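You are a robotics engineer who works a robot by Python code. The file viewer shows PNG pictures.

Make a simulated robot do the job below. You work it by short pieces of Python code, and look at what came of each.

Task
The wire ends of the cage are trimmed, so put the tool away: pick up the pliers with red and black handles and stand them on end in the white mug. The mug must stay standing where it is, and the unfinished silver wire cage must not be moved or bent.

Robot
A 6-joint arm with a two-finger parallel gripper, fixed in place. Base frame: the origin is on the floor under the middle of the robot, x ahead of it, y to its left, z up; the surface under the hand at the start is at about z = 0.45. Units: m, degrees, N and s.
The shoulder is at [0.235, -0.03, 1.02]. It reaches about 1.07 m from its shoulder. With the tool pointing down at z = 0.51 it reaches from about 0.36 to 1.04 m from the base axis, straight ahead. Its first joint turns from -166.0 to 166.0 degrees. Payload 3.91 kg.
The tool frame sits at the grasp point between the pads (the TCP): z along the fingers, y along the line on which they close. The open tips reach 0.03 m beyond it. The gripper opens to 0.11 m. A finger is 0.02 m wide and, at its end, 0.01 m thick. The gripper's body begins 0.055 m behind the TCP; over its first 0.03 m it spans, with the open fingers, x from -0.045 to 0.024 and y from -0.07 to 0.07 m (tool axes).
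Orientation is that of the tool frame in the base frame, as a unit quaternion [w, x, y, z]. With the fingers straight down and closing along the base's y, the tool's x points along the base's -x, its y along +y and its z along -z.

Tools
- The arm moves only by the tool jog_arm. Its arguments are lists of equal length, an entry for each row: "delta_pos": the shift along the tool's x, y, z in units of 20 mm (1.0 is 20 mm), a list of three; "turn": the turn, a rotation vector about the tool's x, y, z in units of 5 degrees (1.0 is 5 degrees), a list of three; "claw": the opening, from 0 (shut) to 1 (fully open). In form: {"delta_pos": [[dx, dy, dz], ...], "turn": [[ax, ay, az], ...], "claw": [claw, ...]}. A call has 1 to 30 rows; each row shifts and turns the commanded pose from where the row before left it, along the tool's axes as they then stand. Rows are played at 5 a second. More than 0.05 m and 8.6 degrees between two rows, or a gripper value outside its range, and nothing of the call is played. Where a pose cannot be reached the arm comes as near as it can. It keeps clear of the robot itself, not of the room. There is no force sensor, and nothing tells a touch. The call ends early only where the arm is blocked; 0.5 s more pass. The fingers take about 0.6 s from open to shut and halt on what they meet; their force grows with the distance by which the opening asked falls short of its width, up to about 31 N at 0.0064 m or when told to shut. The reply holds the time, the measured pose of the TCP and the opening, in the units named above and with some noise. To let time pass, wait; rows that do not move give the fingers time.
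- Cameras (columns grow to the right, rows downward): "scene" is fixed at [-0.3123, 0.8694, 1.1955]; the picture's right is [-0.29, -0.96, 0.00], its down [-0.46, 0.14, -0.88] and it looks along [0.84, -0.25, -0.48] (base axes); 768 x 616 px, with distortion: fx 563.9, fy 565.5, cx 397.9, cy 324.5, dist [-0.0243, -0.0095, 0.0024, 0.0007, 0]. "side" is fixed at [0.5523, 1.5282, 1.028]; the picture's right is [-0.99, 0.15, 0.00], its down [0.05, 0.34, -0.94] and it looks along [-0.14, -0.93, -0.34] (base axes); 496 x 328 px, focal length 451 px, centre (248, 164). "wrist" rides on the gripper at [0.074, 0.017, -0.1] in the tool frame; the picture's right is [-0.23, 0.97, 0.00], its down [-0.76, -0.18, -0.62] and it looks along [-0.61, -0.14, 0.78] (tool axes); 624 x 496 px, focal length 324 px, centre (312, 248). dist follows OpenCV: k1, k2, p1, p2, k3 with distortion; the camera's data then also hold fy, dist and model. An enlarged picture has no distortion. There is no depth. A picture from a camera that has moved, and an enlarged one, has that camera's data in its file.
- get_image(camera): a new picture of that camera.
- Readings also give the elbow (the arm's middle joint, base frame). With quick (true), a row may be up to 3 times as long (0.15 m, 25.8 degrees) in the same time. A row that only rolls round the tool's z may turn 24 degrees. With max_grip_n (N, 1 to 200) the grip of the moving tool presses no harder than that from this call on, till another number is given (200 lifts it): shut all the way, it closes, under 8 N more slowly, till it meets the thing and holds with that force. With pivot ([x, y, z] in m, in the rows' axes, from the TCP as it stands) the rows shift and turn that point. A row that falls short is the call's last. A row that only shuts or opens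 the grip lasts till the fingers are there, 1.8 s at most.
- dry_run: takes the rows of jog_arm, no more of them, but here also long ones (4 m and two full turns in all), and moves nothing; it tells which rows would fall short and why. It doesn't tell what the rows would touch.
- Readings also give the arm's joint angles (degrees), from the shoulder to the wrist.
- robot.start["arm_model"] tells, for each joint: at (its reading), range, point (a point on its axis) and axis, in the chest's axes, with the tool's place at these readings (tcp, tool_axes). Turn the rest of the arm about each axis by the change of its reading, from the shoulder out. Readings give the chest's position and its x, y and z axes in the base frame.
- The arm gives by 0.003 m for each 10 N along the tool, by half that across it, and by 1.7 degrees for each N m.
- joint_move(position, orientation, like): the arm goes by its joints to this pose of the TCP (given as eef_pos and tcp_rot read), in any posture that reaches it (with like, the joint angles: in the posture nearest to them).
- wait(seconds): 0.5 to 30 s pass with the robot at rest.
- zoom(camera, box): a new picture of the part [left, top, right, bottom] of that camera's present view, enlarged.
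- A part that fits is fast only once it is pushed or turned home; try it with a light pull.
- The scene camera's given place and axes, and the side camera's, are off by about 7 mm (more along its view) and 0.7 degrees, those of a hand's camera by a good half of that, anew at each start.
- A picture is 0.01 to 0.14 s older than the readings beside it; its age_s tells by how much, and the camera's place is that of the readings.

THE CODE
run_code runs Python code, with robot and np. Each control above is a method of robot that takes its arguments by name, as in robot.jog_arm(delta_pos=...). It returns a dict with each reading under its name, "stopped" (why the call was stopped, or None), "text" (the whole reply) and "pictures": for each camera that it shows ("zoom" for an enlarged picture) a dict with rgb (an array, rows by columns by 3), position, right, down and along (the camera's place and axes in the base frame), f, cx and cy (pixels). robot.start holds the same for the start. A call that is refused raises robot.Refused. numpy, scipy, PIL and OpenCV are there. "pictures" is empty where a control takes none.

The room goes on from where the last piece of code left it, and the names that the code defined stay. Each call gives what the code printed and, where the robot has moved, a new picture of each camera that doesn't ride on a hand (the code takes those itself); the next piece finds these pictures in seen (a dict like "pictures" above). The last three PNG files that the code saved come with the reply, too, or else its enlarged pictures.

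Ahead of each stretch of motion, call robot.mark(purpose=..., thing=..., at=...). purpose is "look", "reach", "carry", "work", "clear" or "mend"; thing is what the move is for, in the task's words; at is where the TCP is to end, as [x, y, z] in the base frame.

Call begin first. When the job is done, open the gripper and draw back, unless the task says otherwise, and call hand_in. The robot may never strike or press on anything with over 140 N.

Request:
begin()

```text
The code runs in /workdir/runs/start0.
time: 0.0
eef_pos: [0.3346, 0.5448, 0.8054]
tcp_rot: [0.0, 0.0, 1.0, 0.0]
opening: 0.11
joint angles: [-80.2, 37.9, 0.0, 106.0, -0.1, 36.0, 80.3]
elbow: [0.2853, 0.2644, 1.3347]
chest position: [0.2352, -0.0, 1.0198]
chest axes: [[1.0, -0.0002, -0.0001], [0.0002, 1.0, -0.0001], [0.0001, 0.0001, 1.0]]
at 0 s; pictures: scene, side
```

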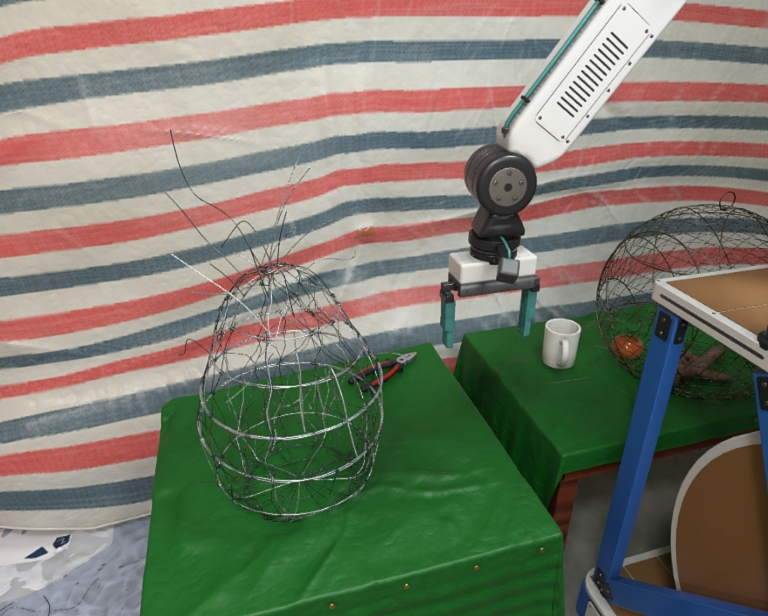

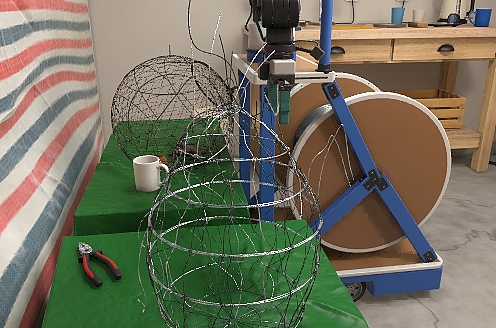

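```python
import numpy as np, cv2
from PIL import Image
print(robot.start.keys())
for k,v in robot.start.items():
    if k!='pictures': print(k,v)
for c,p in robot.start['pictures'].items():
    print(c,{k:(v if k!='rgb' else v.shape) for k,v in p.items()})
z1=robot.zoom(camera='scene',box=[330,325,450,415])
z2=robot.zoom(camera='side',box=[55,225,145,305])
w=robot.get_image(camera='wrist')
for n,z in (('a',z1),('b',z2),('c',w)):
    for c,p in z['pictures'].items():
        print(c,{k:(v if k!='rgb' else v.shape) for k,v in p.items()})
        Image.fromarray(p['rgb']).save(f'{n}.png')
```

```text
dict_keys(['stopped', 'text', 'time', 'eef_pos', 'tcp_rot', 'opening', 'joint angles', 'elbow', 'chest position', 'chest axes', 'pictures', 'arm_model'])
stopped None
text time: 0.0
eef_pos: [0.3346, 0.5448, 0.8054]
tcp_rot: [0.0, 0.0, 1.0, 0.0]
opening: 0.11
joint angles: [-80.2, 37.9, 0.0, 106.0, -0.1, 36.0, 80.3]
elbow: [0.2853, 0.2644, 1.3347]
chest position: [0.2352, -0.0, 1.0198]
chest axes: [[1.0, -0.0002, -0.0001], [0.0002, 1.0, -0.0001], [0.0001, 0.0001, 1.0]]
time 0.0
eef_pos [0.3346, 0.5448, 0.8054]
tcp_rot [0.0, 0.0, 1.0, 0.0]
opening 0.11
joint angles [-80.2, 37.9, 0.0, 106.0, -0.1, 36.0, 80.3]
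elbow [0.2853, 0.2644, 1.3347]
chest position [0.2352, -0.0, 1.0198]
chest axes [[1.0, -0.0002, -0.0001], [0.0002, 1.0, -0.0001], [0.0001, 0.0001, 1.0]]
arm_model {'at': [-80.21, 37.94, 0.0, 106.0, -0.07, 36.04, 80.25], 'range': [[-164.0, 164.0], [-84.0, 118.0], [0.0, 0.0], [2.0, 147.0], [-164.0, 164.0], [-115.0, 115.0], [-172.0, 172.0]], 'point': [[-0.0001, -0.0301, -0.1499], [-0.0001, -0.0301, 0.0001], [0.0134, 0.048, 0.1018], [0.0504, 0.2625, 0.3138], [0.0699, 0.3753, 0.227], [0.0991, 0.545, -0.0094], [0.0992, 0.545, -0.0794]], 'axis': [[0.0001, 0.0001, -1.0], [-0.9854, 0.17, -0.0001], [0.0, 0.0, 0.0], [-0.9854, 0.17, -0.0001], [0.1001, 0.5802, -0.8083], [-0.9856, 0.1691, -0.0008], [0.0009, 0.0005, -1.0]], 'slides': [False, False, False, False, False, False, False], 'tcp': [0.0993, 0.5451, -0.2144], 'tool_axes': [[-1.0, -0.0003, -0.0009], [-0.0003, 1.0, 0.0005], [0.0009, 0.0005, -1.0]]}
scene {'position': array([-0.3123,  0.8694,  1.1955]), 'right': array([-0.2865, -0.9581,  0.    ]), 'down': array([-0.4601,  0.1376, -0.8772]), 'along': array([ 0.8404, -0.2513, -0.4802]), 'f': 563.9, 'cx': 397.9, 'cy': 324.5, 'fy': 565.5, 'dist': array([-0.0243, -0.0095,  0.0024,  0.0007,  0.    ]), 'model': 'radial', 'age_s': 0.111, 'rgb': (616, 768, 3)}
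wrist {'position': array([0.2606, 0.561 , 0.9057]), 'right': array([0.2263, 0.9741, 0.    ]), 'down': array([ 0.7618, -0.1771,  0.6231]), 'along': array([ 0.607 , -0.1411, -0.7822]), 'f': 324.5, 'cx': 312.0, 'cy': 248.0, 'age_s': 0.091, 'rgb': (496, 624, 3)}
side {'position': array([0.5523, 1.5282, 1.028 ]), 'right': array([-0.9891,  0.147 ,  0.    ]), 'down': array([ 0.0506,  0.3406, -0.9389]), 'along': array([-0.138 , -0.9287, -0.3443]), 'f': 450.6, 'cx': 248.0, 'cy': 164.0, 'age_s': 0.106, 'rgb': (328, 496, 3)}
zoom {'position': array([-0.3123,  0.8694,  1.1955]), 'right': array([-0.2865, -0.9581,  0.    ]), 'down': array([-0.4601,  0.1376, -0.8772]), 'along': array([ 0.8404, -0.2513, -0.4802]), 'f': 3607.4, 'cx': 434.4, 'cy': 17.0, 'age_s': 0.111, 'rgb': (614, 768, 3)}
zoom {'position': array([0.5523, 1.5282, 1.028 ]), 'right': array([-0.9891,  0.147 ,  0.    ]), 'down': array([ 0.0506,  0.3406, -0.9389]), 'along': array([-0.138 , -0.9287, -0.3443]), 'f': 1847.4, 'cx': 854.8, 'cy': -250.1, 'age_s': 0.106, 'rgb': (328, 496, 3)}
wrist {'position': array([0.2606, 0.561 , 0.9057]), 'right': array([0.2263, 0.9741, 0.    ]), 'down': array([ 0.7618, -0.1771,  0.6231]), 'along': array([ 0.607 , -0.1411, -0.7822]), 'f': 324.5, 'cx': 312.0, 'cy': 248.0, 'age_s': 0.091, 'rgb': (496, 624, 3)}
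at 0 s; pictures: a.png, b.png, c.png
```

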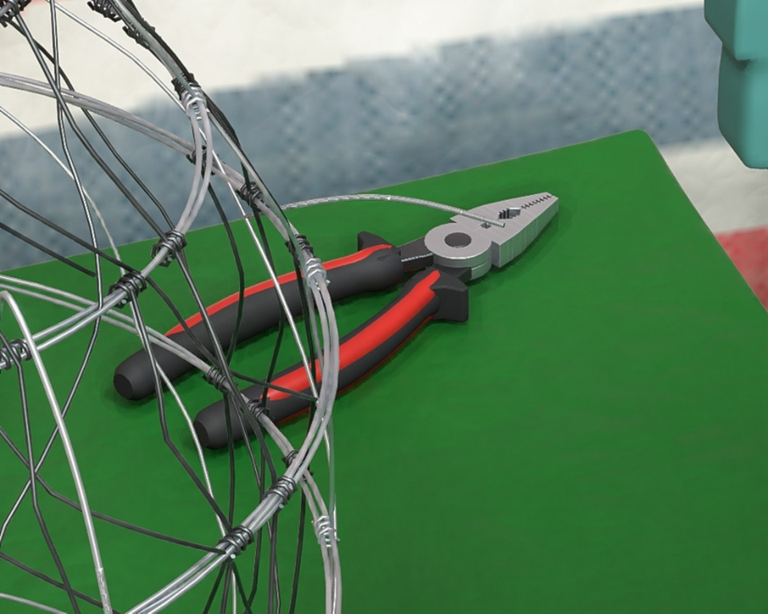

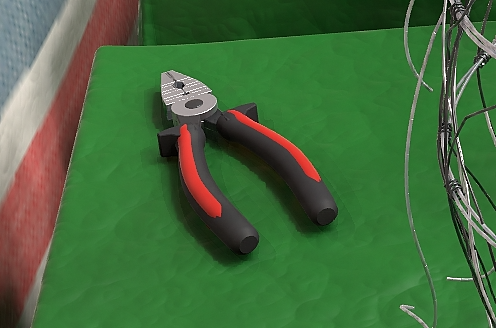

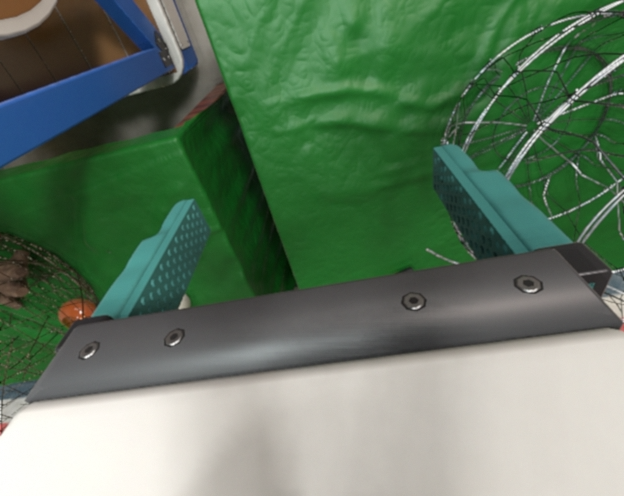

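```python
P={}
P['pl_scene']=z1['pictures']['zoom'];P['pl_side']=z2['pictures']['zoom']
z3=robot.zoom(camera='scene',box=[515,305,615,385])
z4=robot.zoom(camera='side',box=[112,145,190,200])
z5=robot.zoom(camera='scene',box=[150,100,480,540])
P['mug_scene']=z3['pictures']['zoom'];P['mug_side']=z4['pictures']['zoom'];P['cage_scene']=z5['pictures']['zoom']
for n,z in (('a',z3),('b',z4),('c',z5)):
    for c,p in z['pictures'].items():
        print(c,{k:(v if k!='rgb' else v.shape) for k,v in p.items()})
        im=Image.fromarray(p['rgb'])
        if n=='b': im=im.resize((im.width*2,im.height*2),Image.LANCZOS)
        im.save(f'{n}.png')
```

```text
zoom {'position': array([-0.3123,  0.8694,  1.1955]), 'right': array([-0.2865, -0.9581,  0.    ]), 'down': array([-0.4601,  0.1376, -0.8772]), 'along': array([ 0.8404, -0.2513, -0.4802]), 'f': 4304.9, 'cx': -894.5, 'cy': 152.2, 'age_s': 0.111, 'rgb': (614, 768, 3)}
zoom {'position': array([0.5523, 1.5282, 1.028 ]), 'right': array([-0.9891,  0.147 ,  0.    ]), 'down': array([ 0.0506,  0.3406, -0.9389]), 'along': array([-0.138 , -0.9287, -0.3443]), 'f': 2687.1, 'cx': 826.5, 'cy': 113.3, 'age_s': 0.106, 'rgb': (328, 496, 3)}
zoom {'position': array([-0.3123,  0.8694,  1.1955]), 'right': array([-0.2865, -0.9581,  0.    ]), 'down': array([-0.4601,  0.1376, -0.8772]), 'along': array([ 0.8404, -0.2513, -0.4802]), 'f': 781.4, 'cx': 500.8, 'cy': 314.8, 'age_s': 0.111, 'rgb': (614, 768, 3)}
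at 0 s; pictures: a.png, b.png, c.png
```

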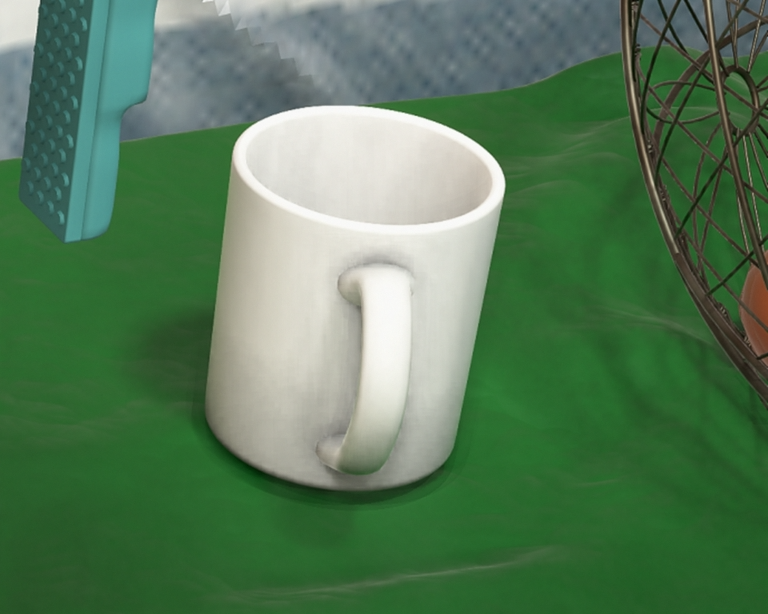

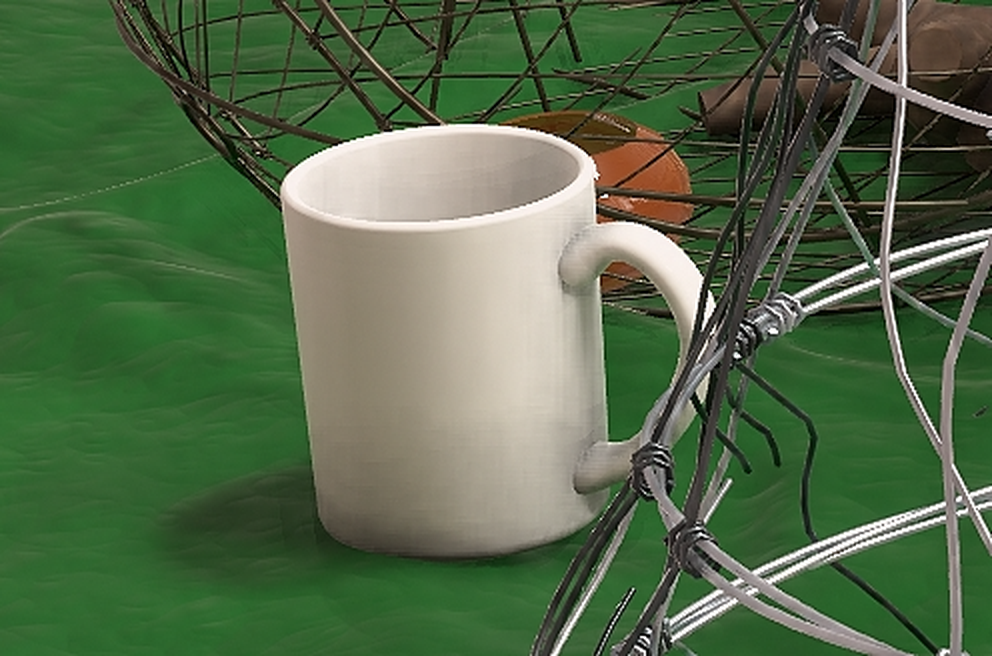

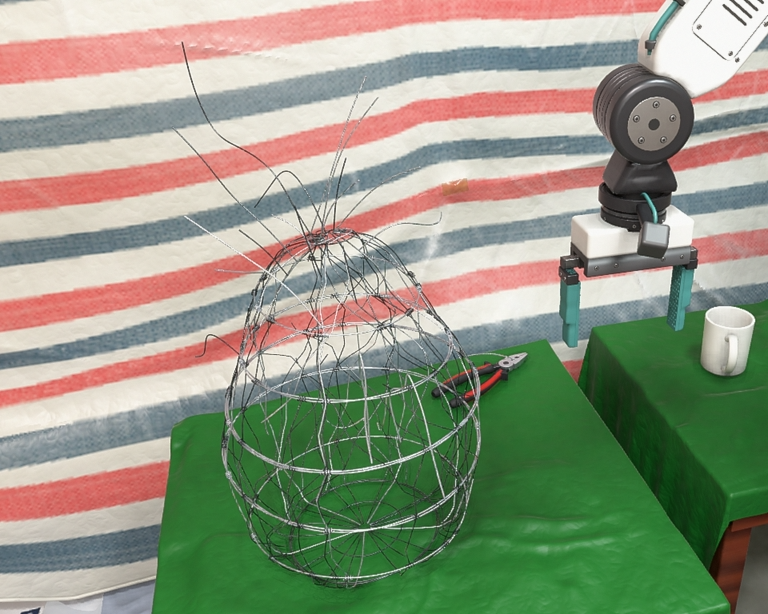

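```python
def ray(p,u,v):
    x=(u-p['cx'])/p['f'];y=(v-p['cy'])/p.get('fy',p['f'])
    if 'dist' in p:
        K=np.array([[p['f'],0,p['cx']],[0,p['fy'],p['cy']],[0,0,1]])
        x,y=cv2.undistortPoints(np.array([[[u,v]]],float),K,np.array(p['dist'],float))[0,0]
    d=p['along']+x*p['right']+y*p['down']
    return np.array(p['position']),d/np.linalg.norm(d)
def tri(*rs):
    A=np.zeros((3,3));b=np.zeros(3)
    for o,d in rs:
        M=np.eye(3)-np.outer(d,d);A+=M;b+=M@o
    X=np.linalg.solve(A,b)
    return X,[round(float(np.linalg.norm(np.cross(X-o,d))),4) for o,d in rs]
def onz(r,z):
    o,d=r;return o+d*(z-o[2])/d[2]
def proj(p,X):
    X=np.asarray(X,float)-p['position']
    z=X@p['along'];x=X@p['right']/z;y=X@p['down']/z
    if 'dist' in p:
        k1,k2,p1,p2,k3=p['dist'];r2=x*x+y*y;s=1+k1*r2+k2*r2*r2
        x,y=x*s+2*p1*x*y+p2*(r2+2*x*x),y*s+p1*(r2+2*y*y)+2*p2*x*y
    return np.stack([p['cx']+p['f']*x,p['cy']+p.get('fy',p['f'])*y],-1)
np.set_printoptions(precision=4,suppress=True)
pts={'pivot':((457,240),(194,103)),'tip':((553,194),(167,72)),'endA(far x)':((124,386),(248,244)),'endB':((202,434),(326,216)),
'guardA':((362,234),(160,137)),'guardB':((468,290),(255,105))}
for n,(a,b) in pts.items():
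    print(n,*tri(ray(P['pl_scene'],*a),ray(P['pl_side'],*b)))
print('mug rim',*tri(ray(P['mug_scene'],368,168),ray(P['mug_side'],438/2,177/2)))
print('mug bottom',*tri(ray(P['mug_scene'],330,425),ray(P['mug_side'],462/2,505/2)))
print('corner',*tri(ray(P['pl_scene'],643,130),ray(P['pl_side'],98,47)))
S=robot.start['pictures']
print('cagetop',*tri(ray(S['scene'],270,267),ray(S['side'],218,112)))
print('finger',proj(S['scene'],[0.3346,0.5448+0.06,0.7754]),proj(S['scene'],[0.3346,0.5448-0.06,0.7754]),proj(S['side'],[0.3346,0.5448+0.06,0.7754]),proj(S['side'],[0.3346,0.5448-0.06,0.7754]))
```

```text
pivot [0.7992 0.5287 0.4594] [0.0027, 0.0027]
tip [0.8241 0.4821 0.4563] [0.0033, 0.0033]
endA(far x) [0.7475 0.6698 0.454 ] [0.0028, 0.0028]
endB [0.7101 0.6499 0.4542] [0.0029, 0.0029]
guardA [0.8122 0.5628 0.4594] [0.0035, 0.0035]
guardB [0.7636 0.5354 0.4594] [0.0032, 0.0032]
mug rim [0.6728 0.1753 0.5607] [0.0033, 0.0033]
mug bottom [0.674  0.1734 0.4673] [0.0035, 0.0035]
corner [0.8783 0.4251 0.4458] [0.0026, 0.0026]
cagetop [0.4973 0.8295 0.8613] [0.002, 0.002]
finger [445.2611 348.5198] [520.4756 336.6118] [284.7976 123.1465] [273.7025 110.3805]
at 0 s; pictures: none, as the robot has not moved
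```

```python
def zm(cam,box,name,scale=1):
    p=robot.zoom(camera=cam,box=box)['pictures']['zoom'];P[name]=p
    im=Image.fromarray(p['rgb'])
    if scale!=1: im=im.resize((int(im.width*scale),int(im.height*scale)),Image.LANCZOS)
    im.save(name+'.png');return p
zm('side',[110,0,350,160],'cs1',2)
zm('side',[90,168,330,328],'cs2',2)
zm('scene',[220,150,440,326],'cs3',1.3)
```

```text
at 0 s; pictures: cs1.png, cs2.png, cs3.png
```

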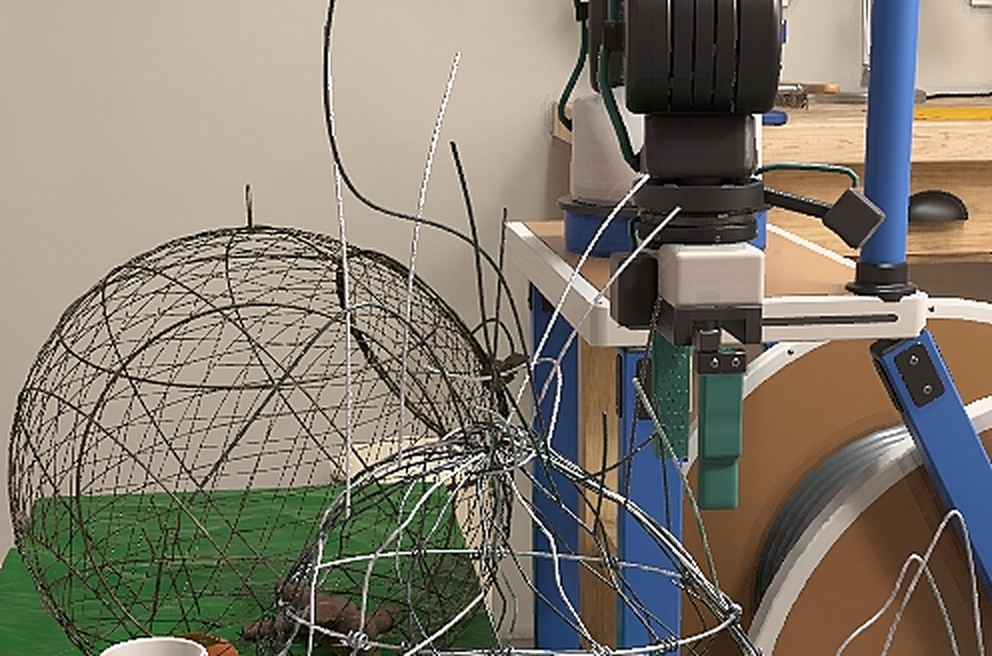

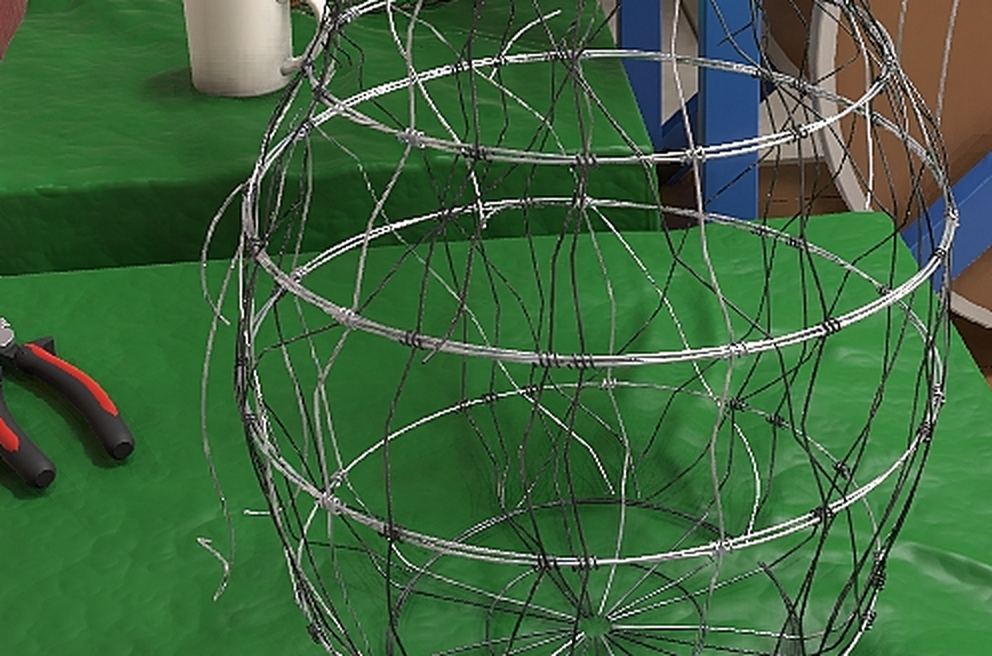

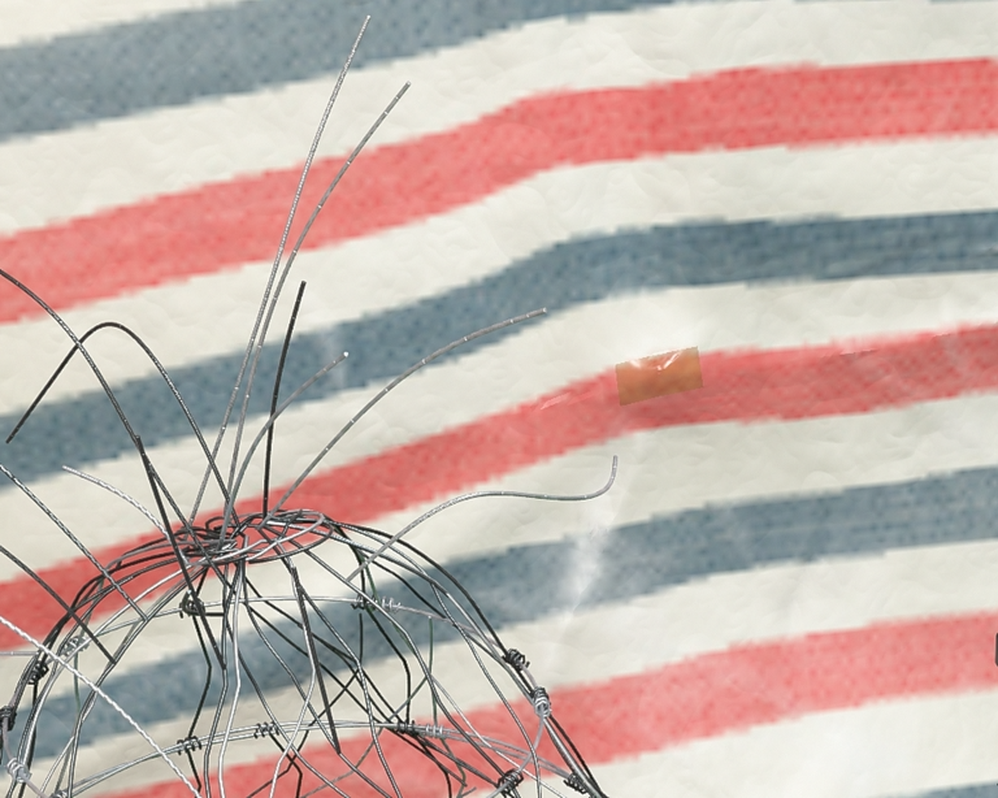

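```python
zm('scene',[425,255,555,359],'f1',1.3)
zm('side',[235,60,330,130],'f2',2)
zm('scene',[280,290,440,418],'cs4',1.3)
```

```text
at 0 s; pictures: f1.png, f2.png, cs4.png
```

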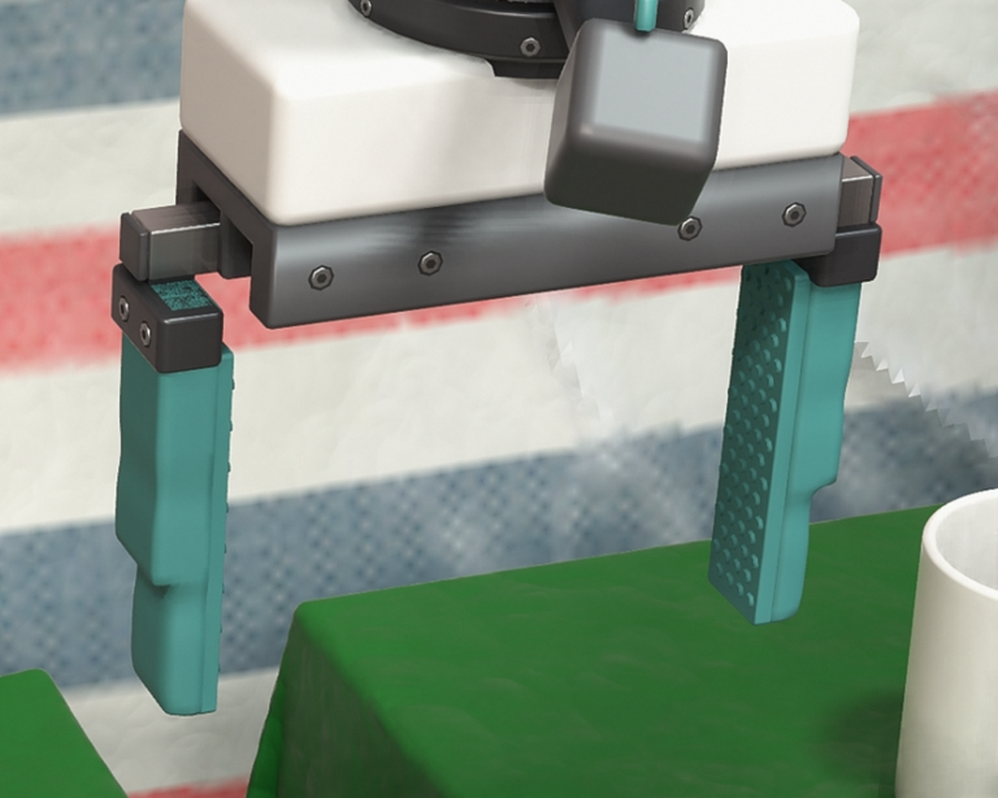

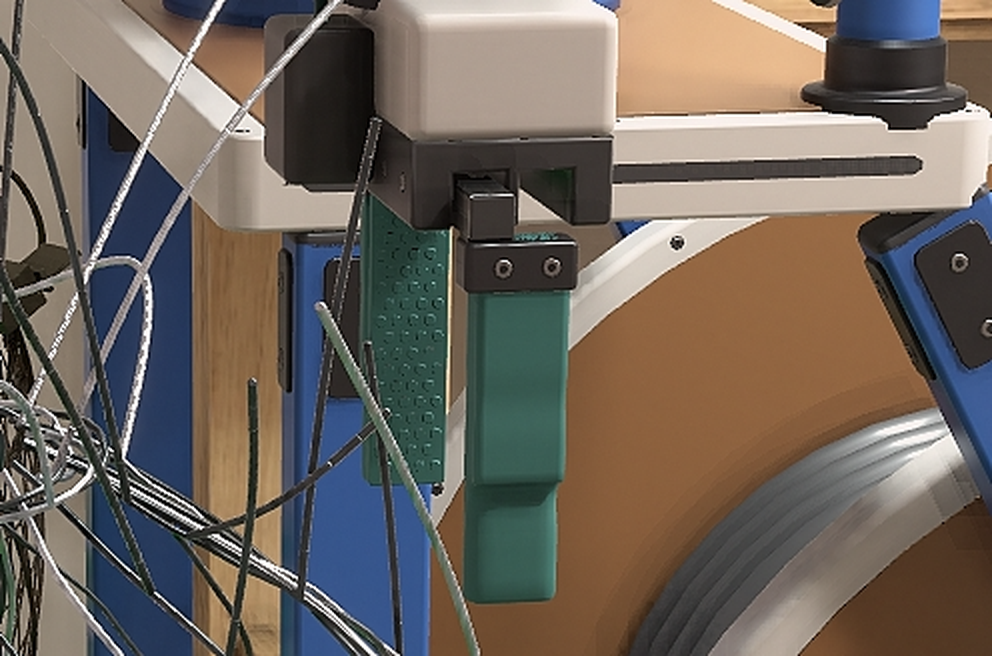

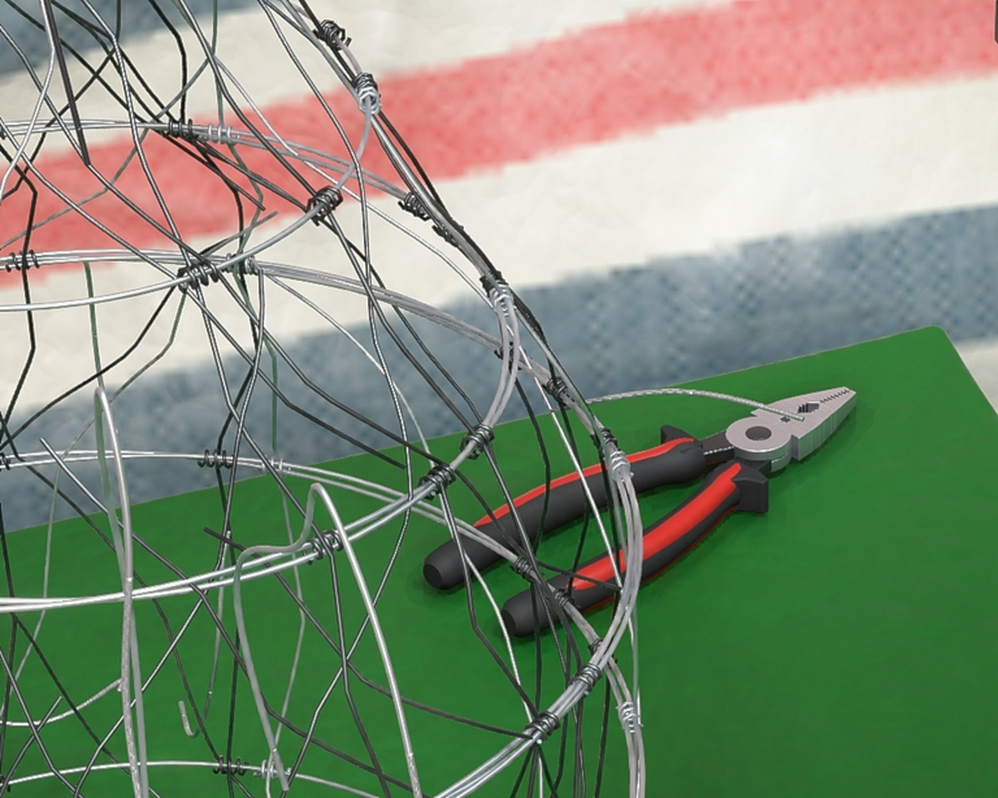

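```python
for X,uv in [((0.3246,0.5998,0.7754),(216,710)),((0.3246,0.4898,0.7754),(756,624)),((0.3446,0.4898,0.7754),(709,579))]:
    print('scene',(proj(P['f1'],X)*1.3-uv)/1.3/P['f1']['f']*0.85)
for X,uv in [((0.3446,0.6098,0.7754),(465,601)),((0.3246,0.6098,0.7754),(555,599)),((0.3446,0.4898,0.7754),(364,484)),((0.3246,0.4898,0.7754),(444,484))]:
    print('side',(proj(P['f2'],X)*2-uv)/2/P['f2']['f']*1.0)
sc_ends={'a':(368,17),'b':(408,84),'c':(303,283),'d':(346,355),'e':(545,312),'f':(615,457)}
sd_ends=[(458,52),(453,143),(505,208),(648,176),(680,208),(657,298),(637,378),(604,412),(428,368),(478,408),(193,490),(335,165),(660,425)]
for n,a in sc_ends.items():
    out=[]
    for b in sd_ends:
        X,e=tri(ray(P['cs3'],a[0]/1.3,a[1]/1.3),ray(P['cs1'],b[0]/2,b[1]/2))
        if e[0]<0.008: out.append((b,X.round(3),e[0]))
    print(n,out)
for b in [(228,324),(246,512),(200,540),(216,600),(560,12),(485,226),(425,360)]:
    print(b,*tri(ray(P['cs4'],802/1.3,418/1.3),ray(P['cs2'],b[0]/2,b[1]/2)))
print('cage bottom',onz(ray(P['cs2'],597/2,627/2),0.452))
```

```text
scene [-0.0033  0.0059]
scene [-0.0046  0.006 ]
scene [-0.0048  0.0052]
side [ 0.0035 -0.0005]
side [ 0.0023 -0.0008]
side [ 0.0036 -0.0014]
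side [ 0.0028 -0.0021]
a []
b [((458, 52), array([0.483, 0.76 , 1.009]), 0.0017)]
c [((505, 208), array([0.47 , 0.8  , 0.953]), 0.002), ((648, 176), array([0.416, 0.805, 0.967]), 0.0045)]
d [((648, 176), array([0.41 , 0.794, 0.956]), 0.0055), ((680, 208), array([0.4  , 0.796, 0.951]), 0.0023)]
e [((505, 208), array([0.461, 0.725, 0.942]), 0.0007), ((648, 176), array([0.402, 0.737, 0.958]), 0.0022)]
f [((657, 298), array([0.396, 0.719, 0.909]), 0.0067), ((428, 368), array([0.495, 0.698, 0.873]), 0.0032)]
(228, 324) [0.6706 0.5624 0.5113] [0.0366, 0.0366]
(246, 512) [0.6799 0.5836 0.4572] [0.0865, 0.0865]
(200, 540) [0.708  0.5755 0.4373] [0.0882, 0.0882]
(216, 600) [0.7031 0.588  0.426 ] [0.1052, 0.1052]
(560, 12) [0.4676 0.6179 0.6802] [0.0032, 0.0032]
(485, 226) [0.5276 0.6118 0.5969] [0.0446, 0.0446]
(425, 360) [0.5714 0.6095 0.5435] [0.0699, 0.0699]
cage bottom [0.4742 0.8294 0.452 ]
at 0 s; pictures: none, as the robot has not moved
```

```python
from scipy.spatial.transform import Rotation as Rot, Slerp
from scipy.optimize import least_squares
AM=robot.start['arm_model'];CH=np.array(robot.start['chest position'])
idx=[0,1,3,4,5,6]
q0=np.array(AM['at'])[idx];RG=np.array(AM['range'])[idx]
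PT=np.array(AM['point'])[idx]+CH;AX=np.array(AM['axis'])[idx]
T0p=np.array(AM['tcp'])+CH;T0R=np.array(AM['tool_axes']).T
def fk(q,full=False):
    R=np.eye(3);t=np.zeros(3);pts=[]
    for i in range(6):
        pts.append(R@PT[i]+t)
        Ri=Rot.from_rotvec(AX[i]/np.linalg.norm(AX[i])*np.radians(q[i]-q0[i])).as_matrix()
        t=t+R@(PT[i]-Ri@PT[i]);R=R@Ri
    return (R@T0p+t,R@T0R,pts) if full else (R@T0p+t,R@T0R)
def ik(p,R,qi):
    def f(q):
        a,b=fk(q);return np.r_[(a-p)*5,Rot.from_matrix(b@R.T).as_rotvec()]
    s=least_squares(f,qi,x_scale=50);return s.x,s.cost
up=np.array([0,0,1.])
def frame(x,z):
    z=z/np.linalg.norm(z);x=x-z*(x@z);x/=np.linalg.norm(x);return np.c_[x,np.cross(z,x),z]
d=np.array([0.471,-0.882,0]);al=np.radians(20)
for sgn in (1,-1):
    Rg=frame(sgn*d,np.sin(al)*d-np.cos(al)*up)
    qg,c=ik(np.array([0.755,0.61,0.475]),Rg,q0+np.array([20,0,0,0,0,-120 if sgn>0 else 30]));print('sgn',sgn,'grasp',qg.round(),c)
    for az in (-60,-30,0,25,60,90):
        e=np.array([np.cos(np.radians(az)),np.sin(np.radians(az)),0]);b=np.radians(60)
        z=np.sin(b)*e-np.cos(b)*up
        Rf=frame(-sgn*up,z)
        qf,c=ik(np.array([0.673,0.175,0.61])-0.0*e,Rf,np.array([-25,20,125,0,-70,0 if sgn>0 else 170]))
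        print('  az',az,qf.round(),round(c,6),fk(qf,True)[2][4])
# top view rectification
def topview(p,z,c,half=0.13,res=0.0003,dd=None):
    dd=d if dd is None else dd
    n=np.cross(up,dd);s=np.arange(-half,half,res);t=np.arange(-0.06,0.06,res)
    G=c[None,None,:]+s[None,:,None]*dd-t[:,None,None]*n;G[...,2]=z
    uv=proj(p,G).astype(np.float32)
    im=cv2.remap(np.ascontiguousarray(p['rgb']),uv[...,0],uv[...,1],cv2.INTER_CUBIC)
    for k in np.arange(-0.12,0.121,0.02):
        x=int((k+half)/res);cv2.line(im,(x,0),(x,12),(255,255,0),1);cv2.putText(im,f'{k*1000:.0f}',(x-10,26),0,0.4,(255,255,0),1)
    cv2.line(im,(0,int(0.06/res)),(im.shape[1],int(0.06/res)),(255,255,0),1)
    for k in (-0.03,0.03): cv2.line(im,(0,int((0.06+k)/res)),(im.shape[1],int((0.06+k)/res)),(0,255,255),1)
    return im
c0=np.array([0.7765,0.571,0.455])
Image.fromarray(np.vstack([topview(P['pl_scene'],0.458,c0),topview(P['pl_side'],0.455,c0)])).save('top.png')
```

```text
sgn 1 grasp [-55. 107.  11. -19.  63. -55.] 0.02307941762966885
  az -60 [-46.  69. 105. 109. -62.  -6.] 0.0 [0.5843 0.3287 0.7125]
  az -30 [-46.  68. 118.  73. -62.   7.] 0.0 [0.5193 0.2638 0.7125]
  az 0 [-38.  69. 128.  34. -74.  11.] 0.0 [0.4955 0.175  0.7125]
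  az 25 [-25.  70. 131.   0. -80.   0.] 0.0 [0.5121 0.1    0.7125]
  az 60 [ -8.  68. 125. -47. -69. -12.] 0.0 [0.5842 0.0213 0.7125]
  az 90 [ -4.  68. 114. -85. -60.  -2.] 0.0 [ 0.673  -0.0025  0.7125]
sgn -1 grasp [-55. 107.  11. -19.  63. 125.] 0.02302311481533642
  az -60 [-46.  69. 105. 109. -62. 174.] 0.0 [0.5843 0.3288 0.7125]
  az -30 [-46.  68. 118.  73. -62. 187.] 0.0 [0.5193 0.2638 0.7125]
  az 0 [-38.  69. 128.  34. -74. 191.] 0.0 [0.4955 0.1751 0.7125]
  az 25 [-25.  70. 131.   0. -80. 180.] 0.0 [0.5121 0.1    0.7125]
  az 60 [ -8.  68. 125. -47. -69. 168.] 0.0 [0.5842 0.0213 0.7125]
  az 90 [ -4.  68. 114. -85. -60. 177.] 0.0 [ 0.6729 -0.0025  0.7125]
at 0 s; pictures: top.png
```

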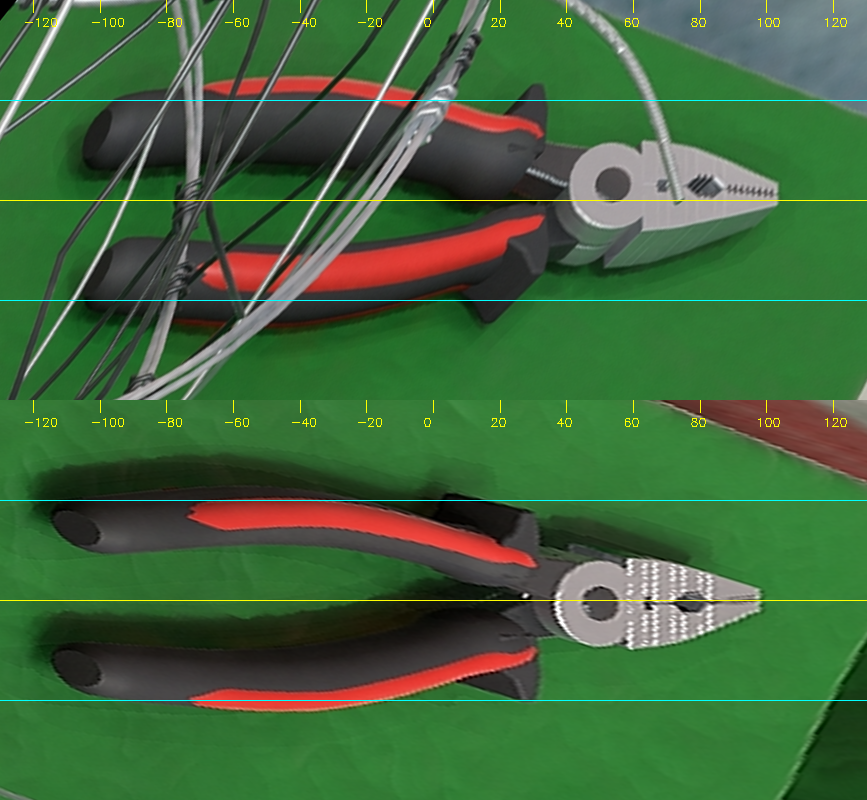

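```python
print('tarp floor',[onz(ray(S['scene'],*uv),0) for uv in [(5,529),(70,530),(145,517)]])
print('table far edge',[onz(ray(S['scene'],*uv),0.447) for uv in [(166,401),(432,343),(560,528),(141,612)]])
print('table2',[onz(ray(S['scene'],*uv),0.467) for uv in [(465,335),(562,455)]],[onz(ray(S['side'],*uv),0.467) for uv in [(75,215),(248,218)]])
X,e=tri(ray(S['scene'],727,205),ray(P['cs1'],250/2,228/2));print('dark top',X,e)
for uv in [(8,480),(513,440)]:
    o,dd=ray(P['cs1'],uv[0]/2,uv[1]/2);print(o+dd*(X[1]-o[1])/dd[1])
print('frame corner',*tri(ray(S['scene'],655,283),ray(P['f2'],240/2,130/2)))
zm('side',[0,0,240,328],'t1',2)
zm('scene',[540,170,768,420],'t2',1.3)
```

```text
tarp floor [array([0.9921, 1.5847, 0.    ]), array([0.9403, 1.4119, 0.    ]), array([0.9322, 1.2203, 0.    ])]
table far edge [array([0.8079, 1.0736, 0.447 ]), array([0.8762, 0.4212, 0.447 ]), array([0.2439, 0.4203, 0.447 ]), array([0.28  , 1.0797, 0.447 ])]
table2 [array([0.8584, 0.3371, 0.467 ]), array([0.3819, 0.3372, 0.467 ])] [array([0.8604, 0.3496, 0.467 ]), array([0.3903, 0.4378, 0.467 ])]
dark top [ 0.5876 -0.1205  0.8467] [0.0073, 0.0073]
[ 0.8097 -0.1205  0.6251]
[ 0.3598 -0.1205  0.6459]
frame corner [0.3425 0.2521 0.8284] [0.0013, 0.0013]
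at 0 s; pictures: t1.png, t2.png
```

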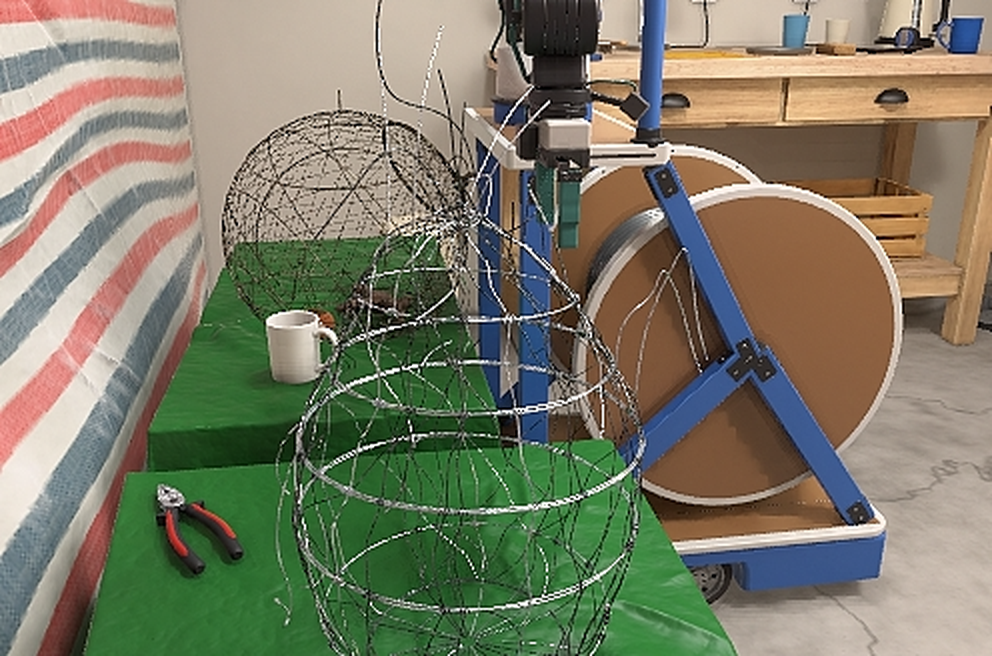

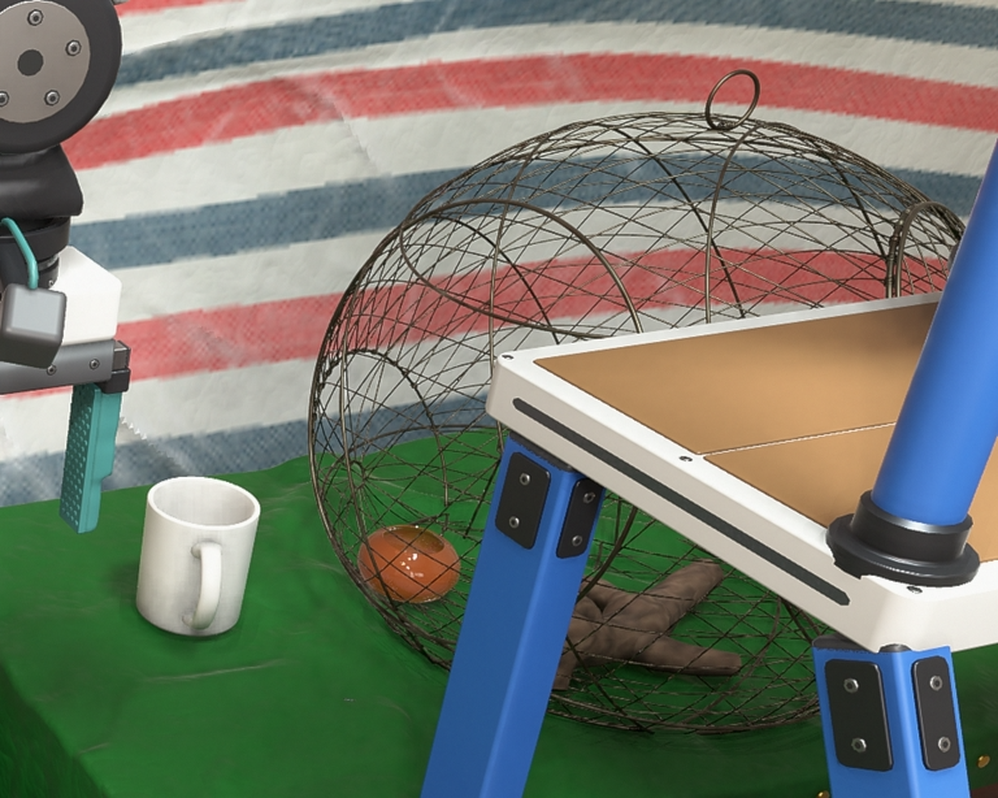

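```python
def pose_of(r):
    w,x,y,z=r['tcp_rot'];return np.array(r['eef_pos'],float),Rot.from_quat([x,y,z,w]).as_matrix()
def rows_from(p0,R0,poses,claws):
    dp=[];tr=[];p,R=p0,R0
    for pn,Rn in poses:
        dp.append((R.T@(pn-p)/0.02).tolist());tr.append((np.degrees(Rot.from_matrix(R.T@Rn).as_rotvec())/5).tolist());p,R=pn,Rn
    if np.isscalar(claws): claws=[claws]*len(dp)
    print('rows',len(dp),'max step',round(max(np.linalg.norm(a) for a in dp)*0.02,4),'max turn',round(max(np.linalg.norm(a) for a in tr)*5,2))
    return dict(delta_pos=dp,turn=tr,claw=[float(c) for c in claws])
def ease(n,a=0.25):
    t=(np.arange(n)+0.5)/n;v=np.minimum(1,np.minimum(t,1-t)/a);v=np.sin(v*np.pi/2);return np.cumsum(v)/v.sum()
def bez(C,t):
    C=[np.array(c,float) for c in C]
    while len(C)>1: C=[a*(1-t)+b*t for a,b in zip(C[:-1],C[1:])]
    return C[0]
def azv(a): return np.array([np.cos(np.radians(a)),np.sin(np.radians(a)),0])
def Rgrasp(az,rho):
    dd=azv(az);nn=np.cross(up,dd);r=np.radians(rho)
    return frame(-dd,np.sin(r)*nn-np.cos(r)*up)
n=np.cross(up,d)
Rg=Rgrasp(-56,5)
tipg=c0-0.025*d-0.021*n;tipg[2]=0.450
pg=tipg-0.03*Rg[:,2]
qg,c=ik(pg,Rg,q0+np.array([20,40,-60,0,20,30]));print(pg,qg.round(),c,np.linalg.norm(fk(qg,True)[2][4]-PT[1]))
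ppre=pg-0.10*Rg[:,2]
p0,R0=pose_of(robot.start)
sl=Slerp([0,1],Rot.from_matrix([R0,Rg]))
ts=ease(20)
C=[p0,[0.48,0.46,0.83],[0.715,0.50,0.76],ppre]
poses=[(bez(C,t),sl(min(1,t)).as_matrix()) for t in ts]
q=q0
wires=np.array([[0.468,0.618,0.68],[0.495,0.698,0.873],[0.461,0.725,0.942],[0.40,0.737,0.958],[0.396,0.719,0.909]])
def handpts(p,R):
    L=[(x,y,z) for x in (-0.045,0,0.03) for y in (-0.08,0,0.08) for z in (-0.11,-0.055)]+[(0,y,z) for y in (-0.07,0.07) for z in (0,0.03)]+[(0.095,0.017,-0.11),(0,0,-0.2)]
    return p+np.array(L)@R.T
for p,R in poses:
    q,c=ik(p,R,q);H=handpts(p,R)
    print(p,q.round(),round(np.linalg.norm(H[:,None]-wires[None],axis=2).min(),3))
rows1=rows_from(p0,R0,poses,1.0)
print(robot.dry_run(**rows1)['text'])
print(robot.dry_run(**rows_from(p0,R0,poses+[(pg,Rg)],1.0))['text'])
```

```text
[0.744  0.5817 0.4799] [-51.  97.  33.  -2.  45. 108.] 1.3135123688865202e-20 0.8479805698982462
[0.3388 0.5424 0.8061] [-80.  38. 106.  -0.  36.  80.] 0.098
[0.3512 0.5358 0.8078] [-78.  37. 107.  -0.  36.  81.] 0.106
[0.3712 0.5267 0.8095] [-76.  36. 108.  -0.  35.  81.] 0.115
[0.3975 0.5171 0.8102] [-74.  36. 109.  -0.  34.  81.] 0.116
[0.4276 0.5088 0.8089] [-70.  36. 109.  -0.  34.  82.] 0.111
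[0.4588 0.5027 0.8054] [-67.  37. 108.  -1.  34.  82.] 0.108
[0.4902 0.499  0.7998] [-64.  38. 106.  -1.  34.  83.] 0.114
[0.5215 0.4974 0.7919] [-62.  40. 104.  -1.  34.  83.] 0.122
[0.5523 0.4978 0.7818] [-59.  42. 101.  -1.  34.  84.] 0.135
[0.5821 0.5002 0.7694] [-57.  45.  98.  -1.  34.  85.] 0.142
[0.6104 0.5044 0.7547] [-55.  48.  94.  -1.  35.  87.] 0.14
[0.637  0.5102 0.7377] [-54.  52.  90.  -1.  35.  89.] 0.144
[0.6614 0.5177 0.7183] [-52.  55.  85.  -1.  36.  91.] 0.156
[0.6832 0.5265 0.6967] [-51.  60.  80.  -1.  37.  94.] 0.172
[0.702  0.5367 0.6726] [-51.  64.  75.  -1.  37.  97.] 0.192
[0.7171 0.548  0.6465] [-50.  69.  69.  -2.  38. 100.] 0.196
[0.7276 0.5591 0.6209] [-50.  73.  63.  -2.  40. 103.] 0.196
[0.7335 0.5684 0.5992] [-51.  77.  58.  -2.  41. 106.] 0.193
[0.7361 0.5746 0.5846] [-51.  79.  55.  -2.  41. 108.] 0.191
[0.7368 0.5768 0.5795] [-51.  80.  53.  -2.  42. 108.] 0.19
rows 20 max step 0.0324 max turn 3.43
every row is in reach
rows 21 max step 0.1 max turn 3.43
every row is in reach
at 0 s; pictures: scene, side
```

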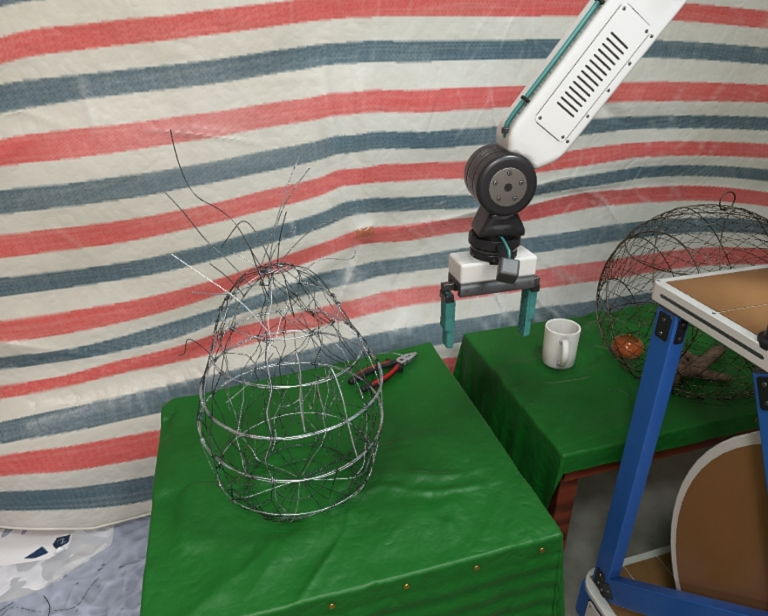

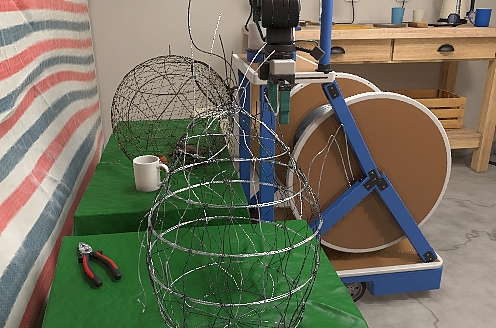

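```python
robot.mark(purpose='reach',thing='pliers with red and black handles',at=pg.round(4).tolist())
r1=robot.jog_arm(**rows1);print(r1['text'])
cmd=(ppre,Rg)
p1,R1=pose_of(r1);print(p1-ppre,np.degrees(Rot.from_matrix(Rg.T@R1).as_rotvec()))
w1=robot.get_image(camera='wrist');P['w1']=w1['pictures']['wrist'];print(w1['text'])
Image.fromarray(P['w1']['rgb']).resize((1248,992),Image.LANCZOS).save('w1.png')
zm('scene',[320,265,450,400],'s1',1.3)
zm('side',[45,170,195,300],'d1',2)
```

```text
time: 4.4
eef_pos: [0.7358, 0.579, 0.58]
tcp_rot: [0.022, 0.467, 0.883, 0.04]
opening: 0.11
joint angles: [-50.9, 80.2, 0.0, 53.6, -2.5, 41.3, 108.4]
elbow: [0.5062, 0.3038, 1.0535]
joints allow a turn about the tool's z of: [60.0, -280.0]
chest position: [0.2352, 0.0001, 1.0198]
chest axes: [[1.0, 0.0, -0.0001], [0.0, 1.0, -0.0002], [0.0001, 0.0002, 1.0]]
[-0.001   0.0022  0.0005] [-0.2329 -0.0629 -0.2559]
taken
at 4 s; pictures: scene, side, w1.png, s1.png, d1.png
```

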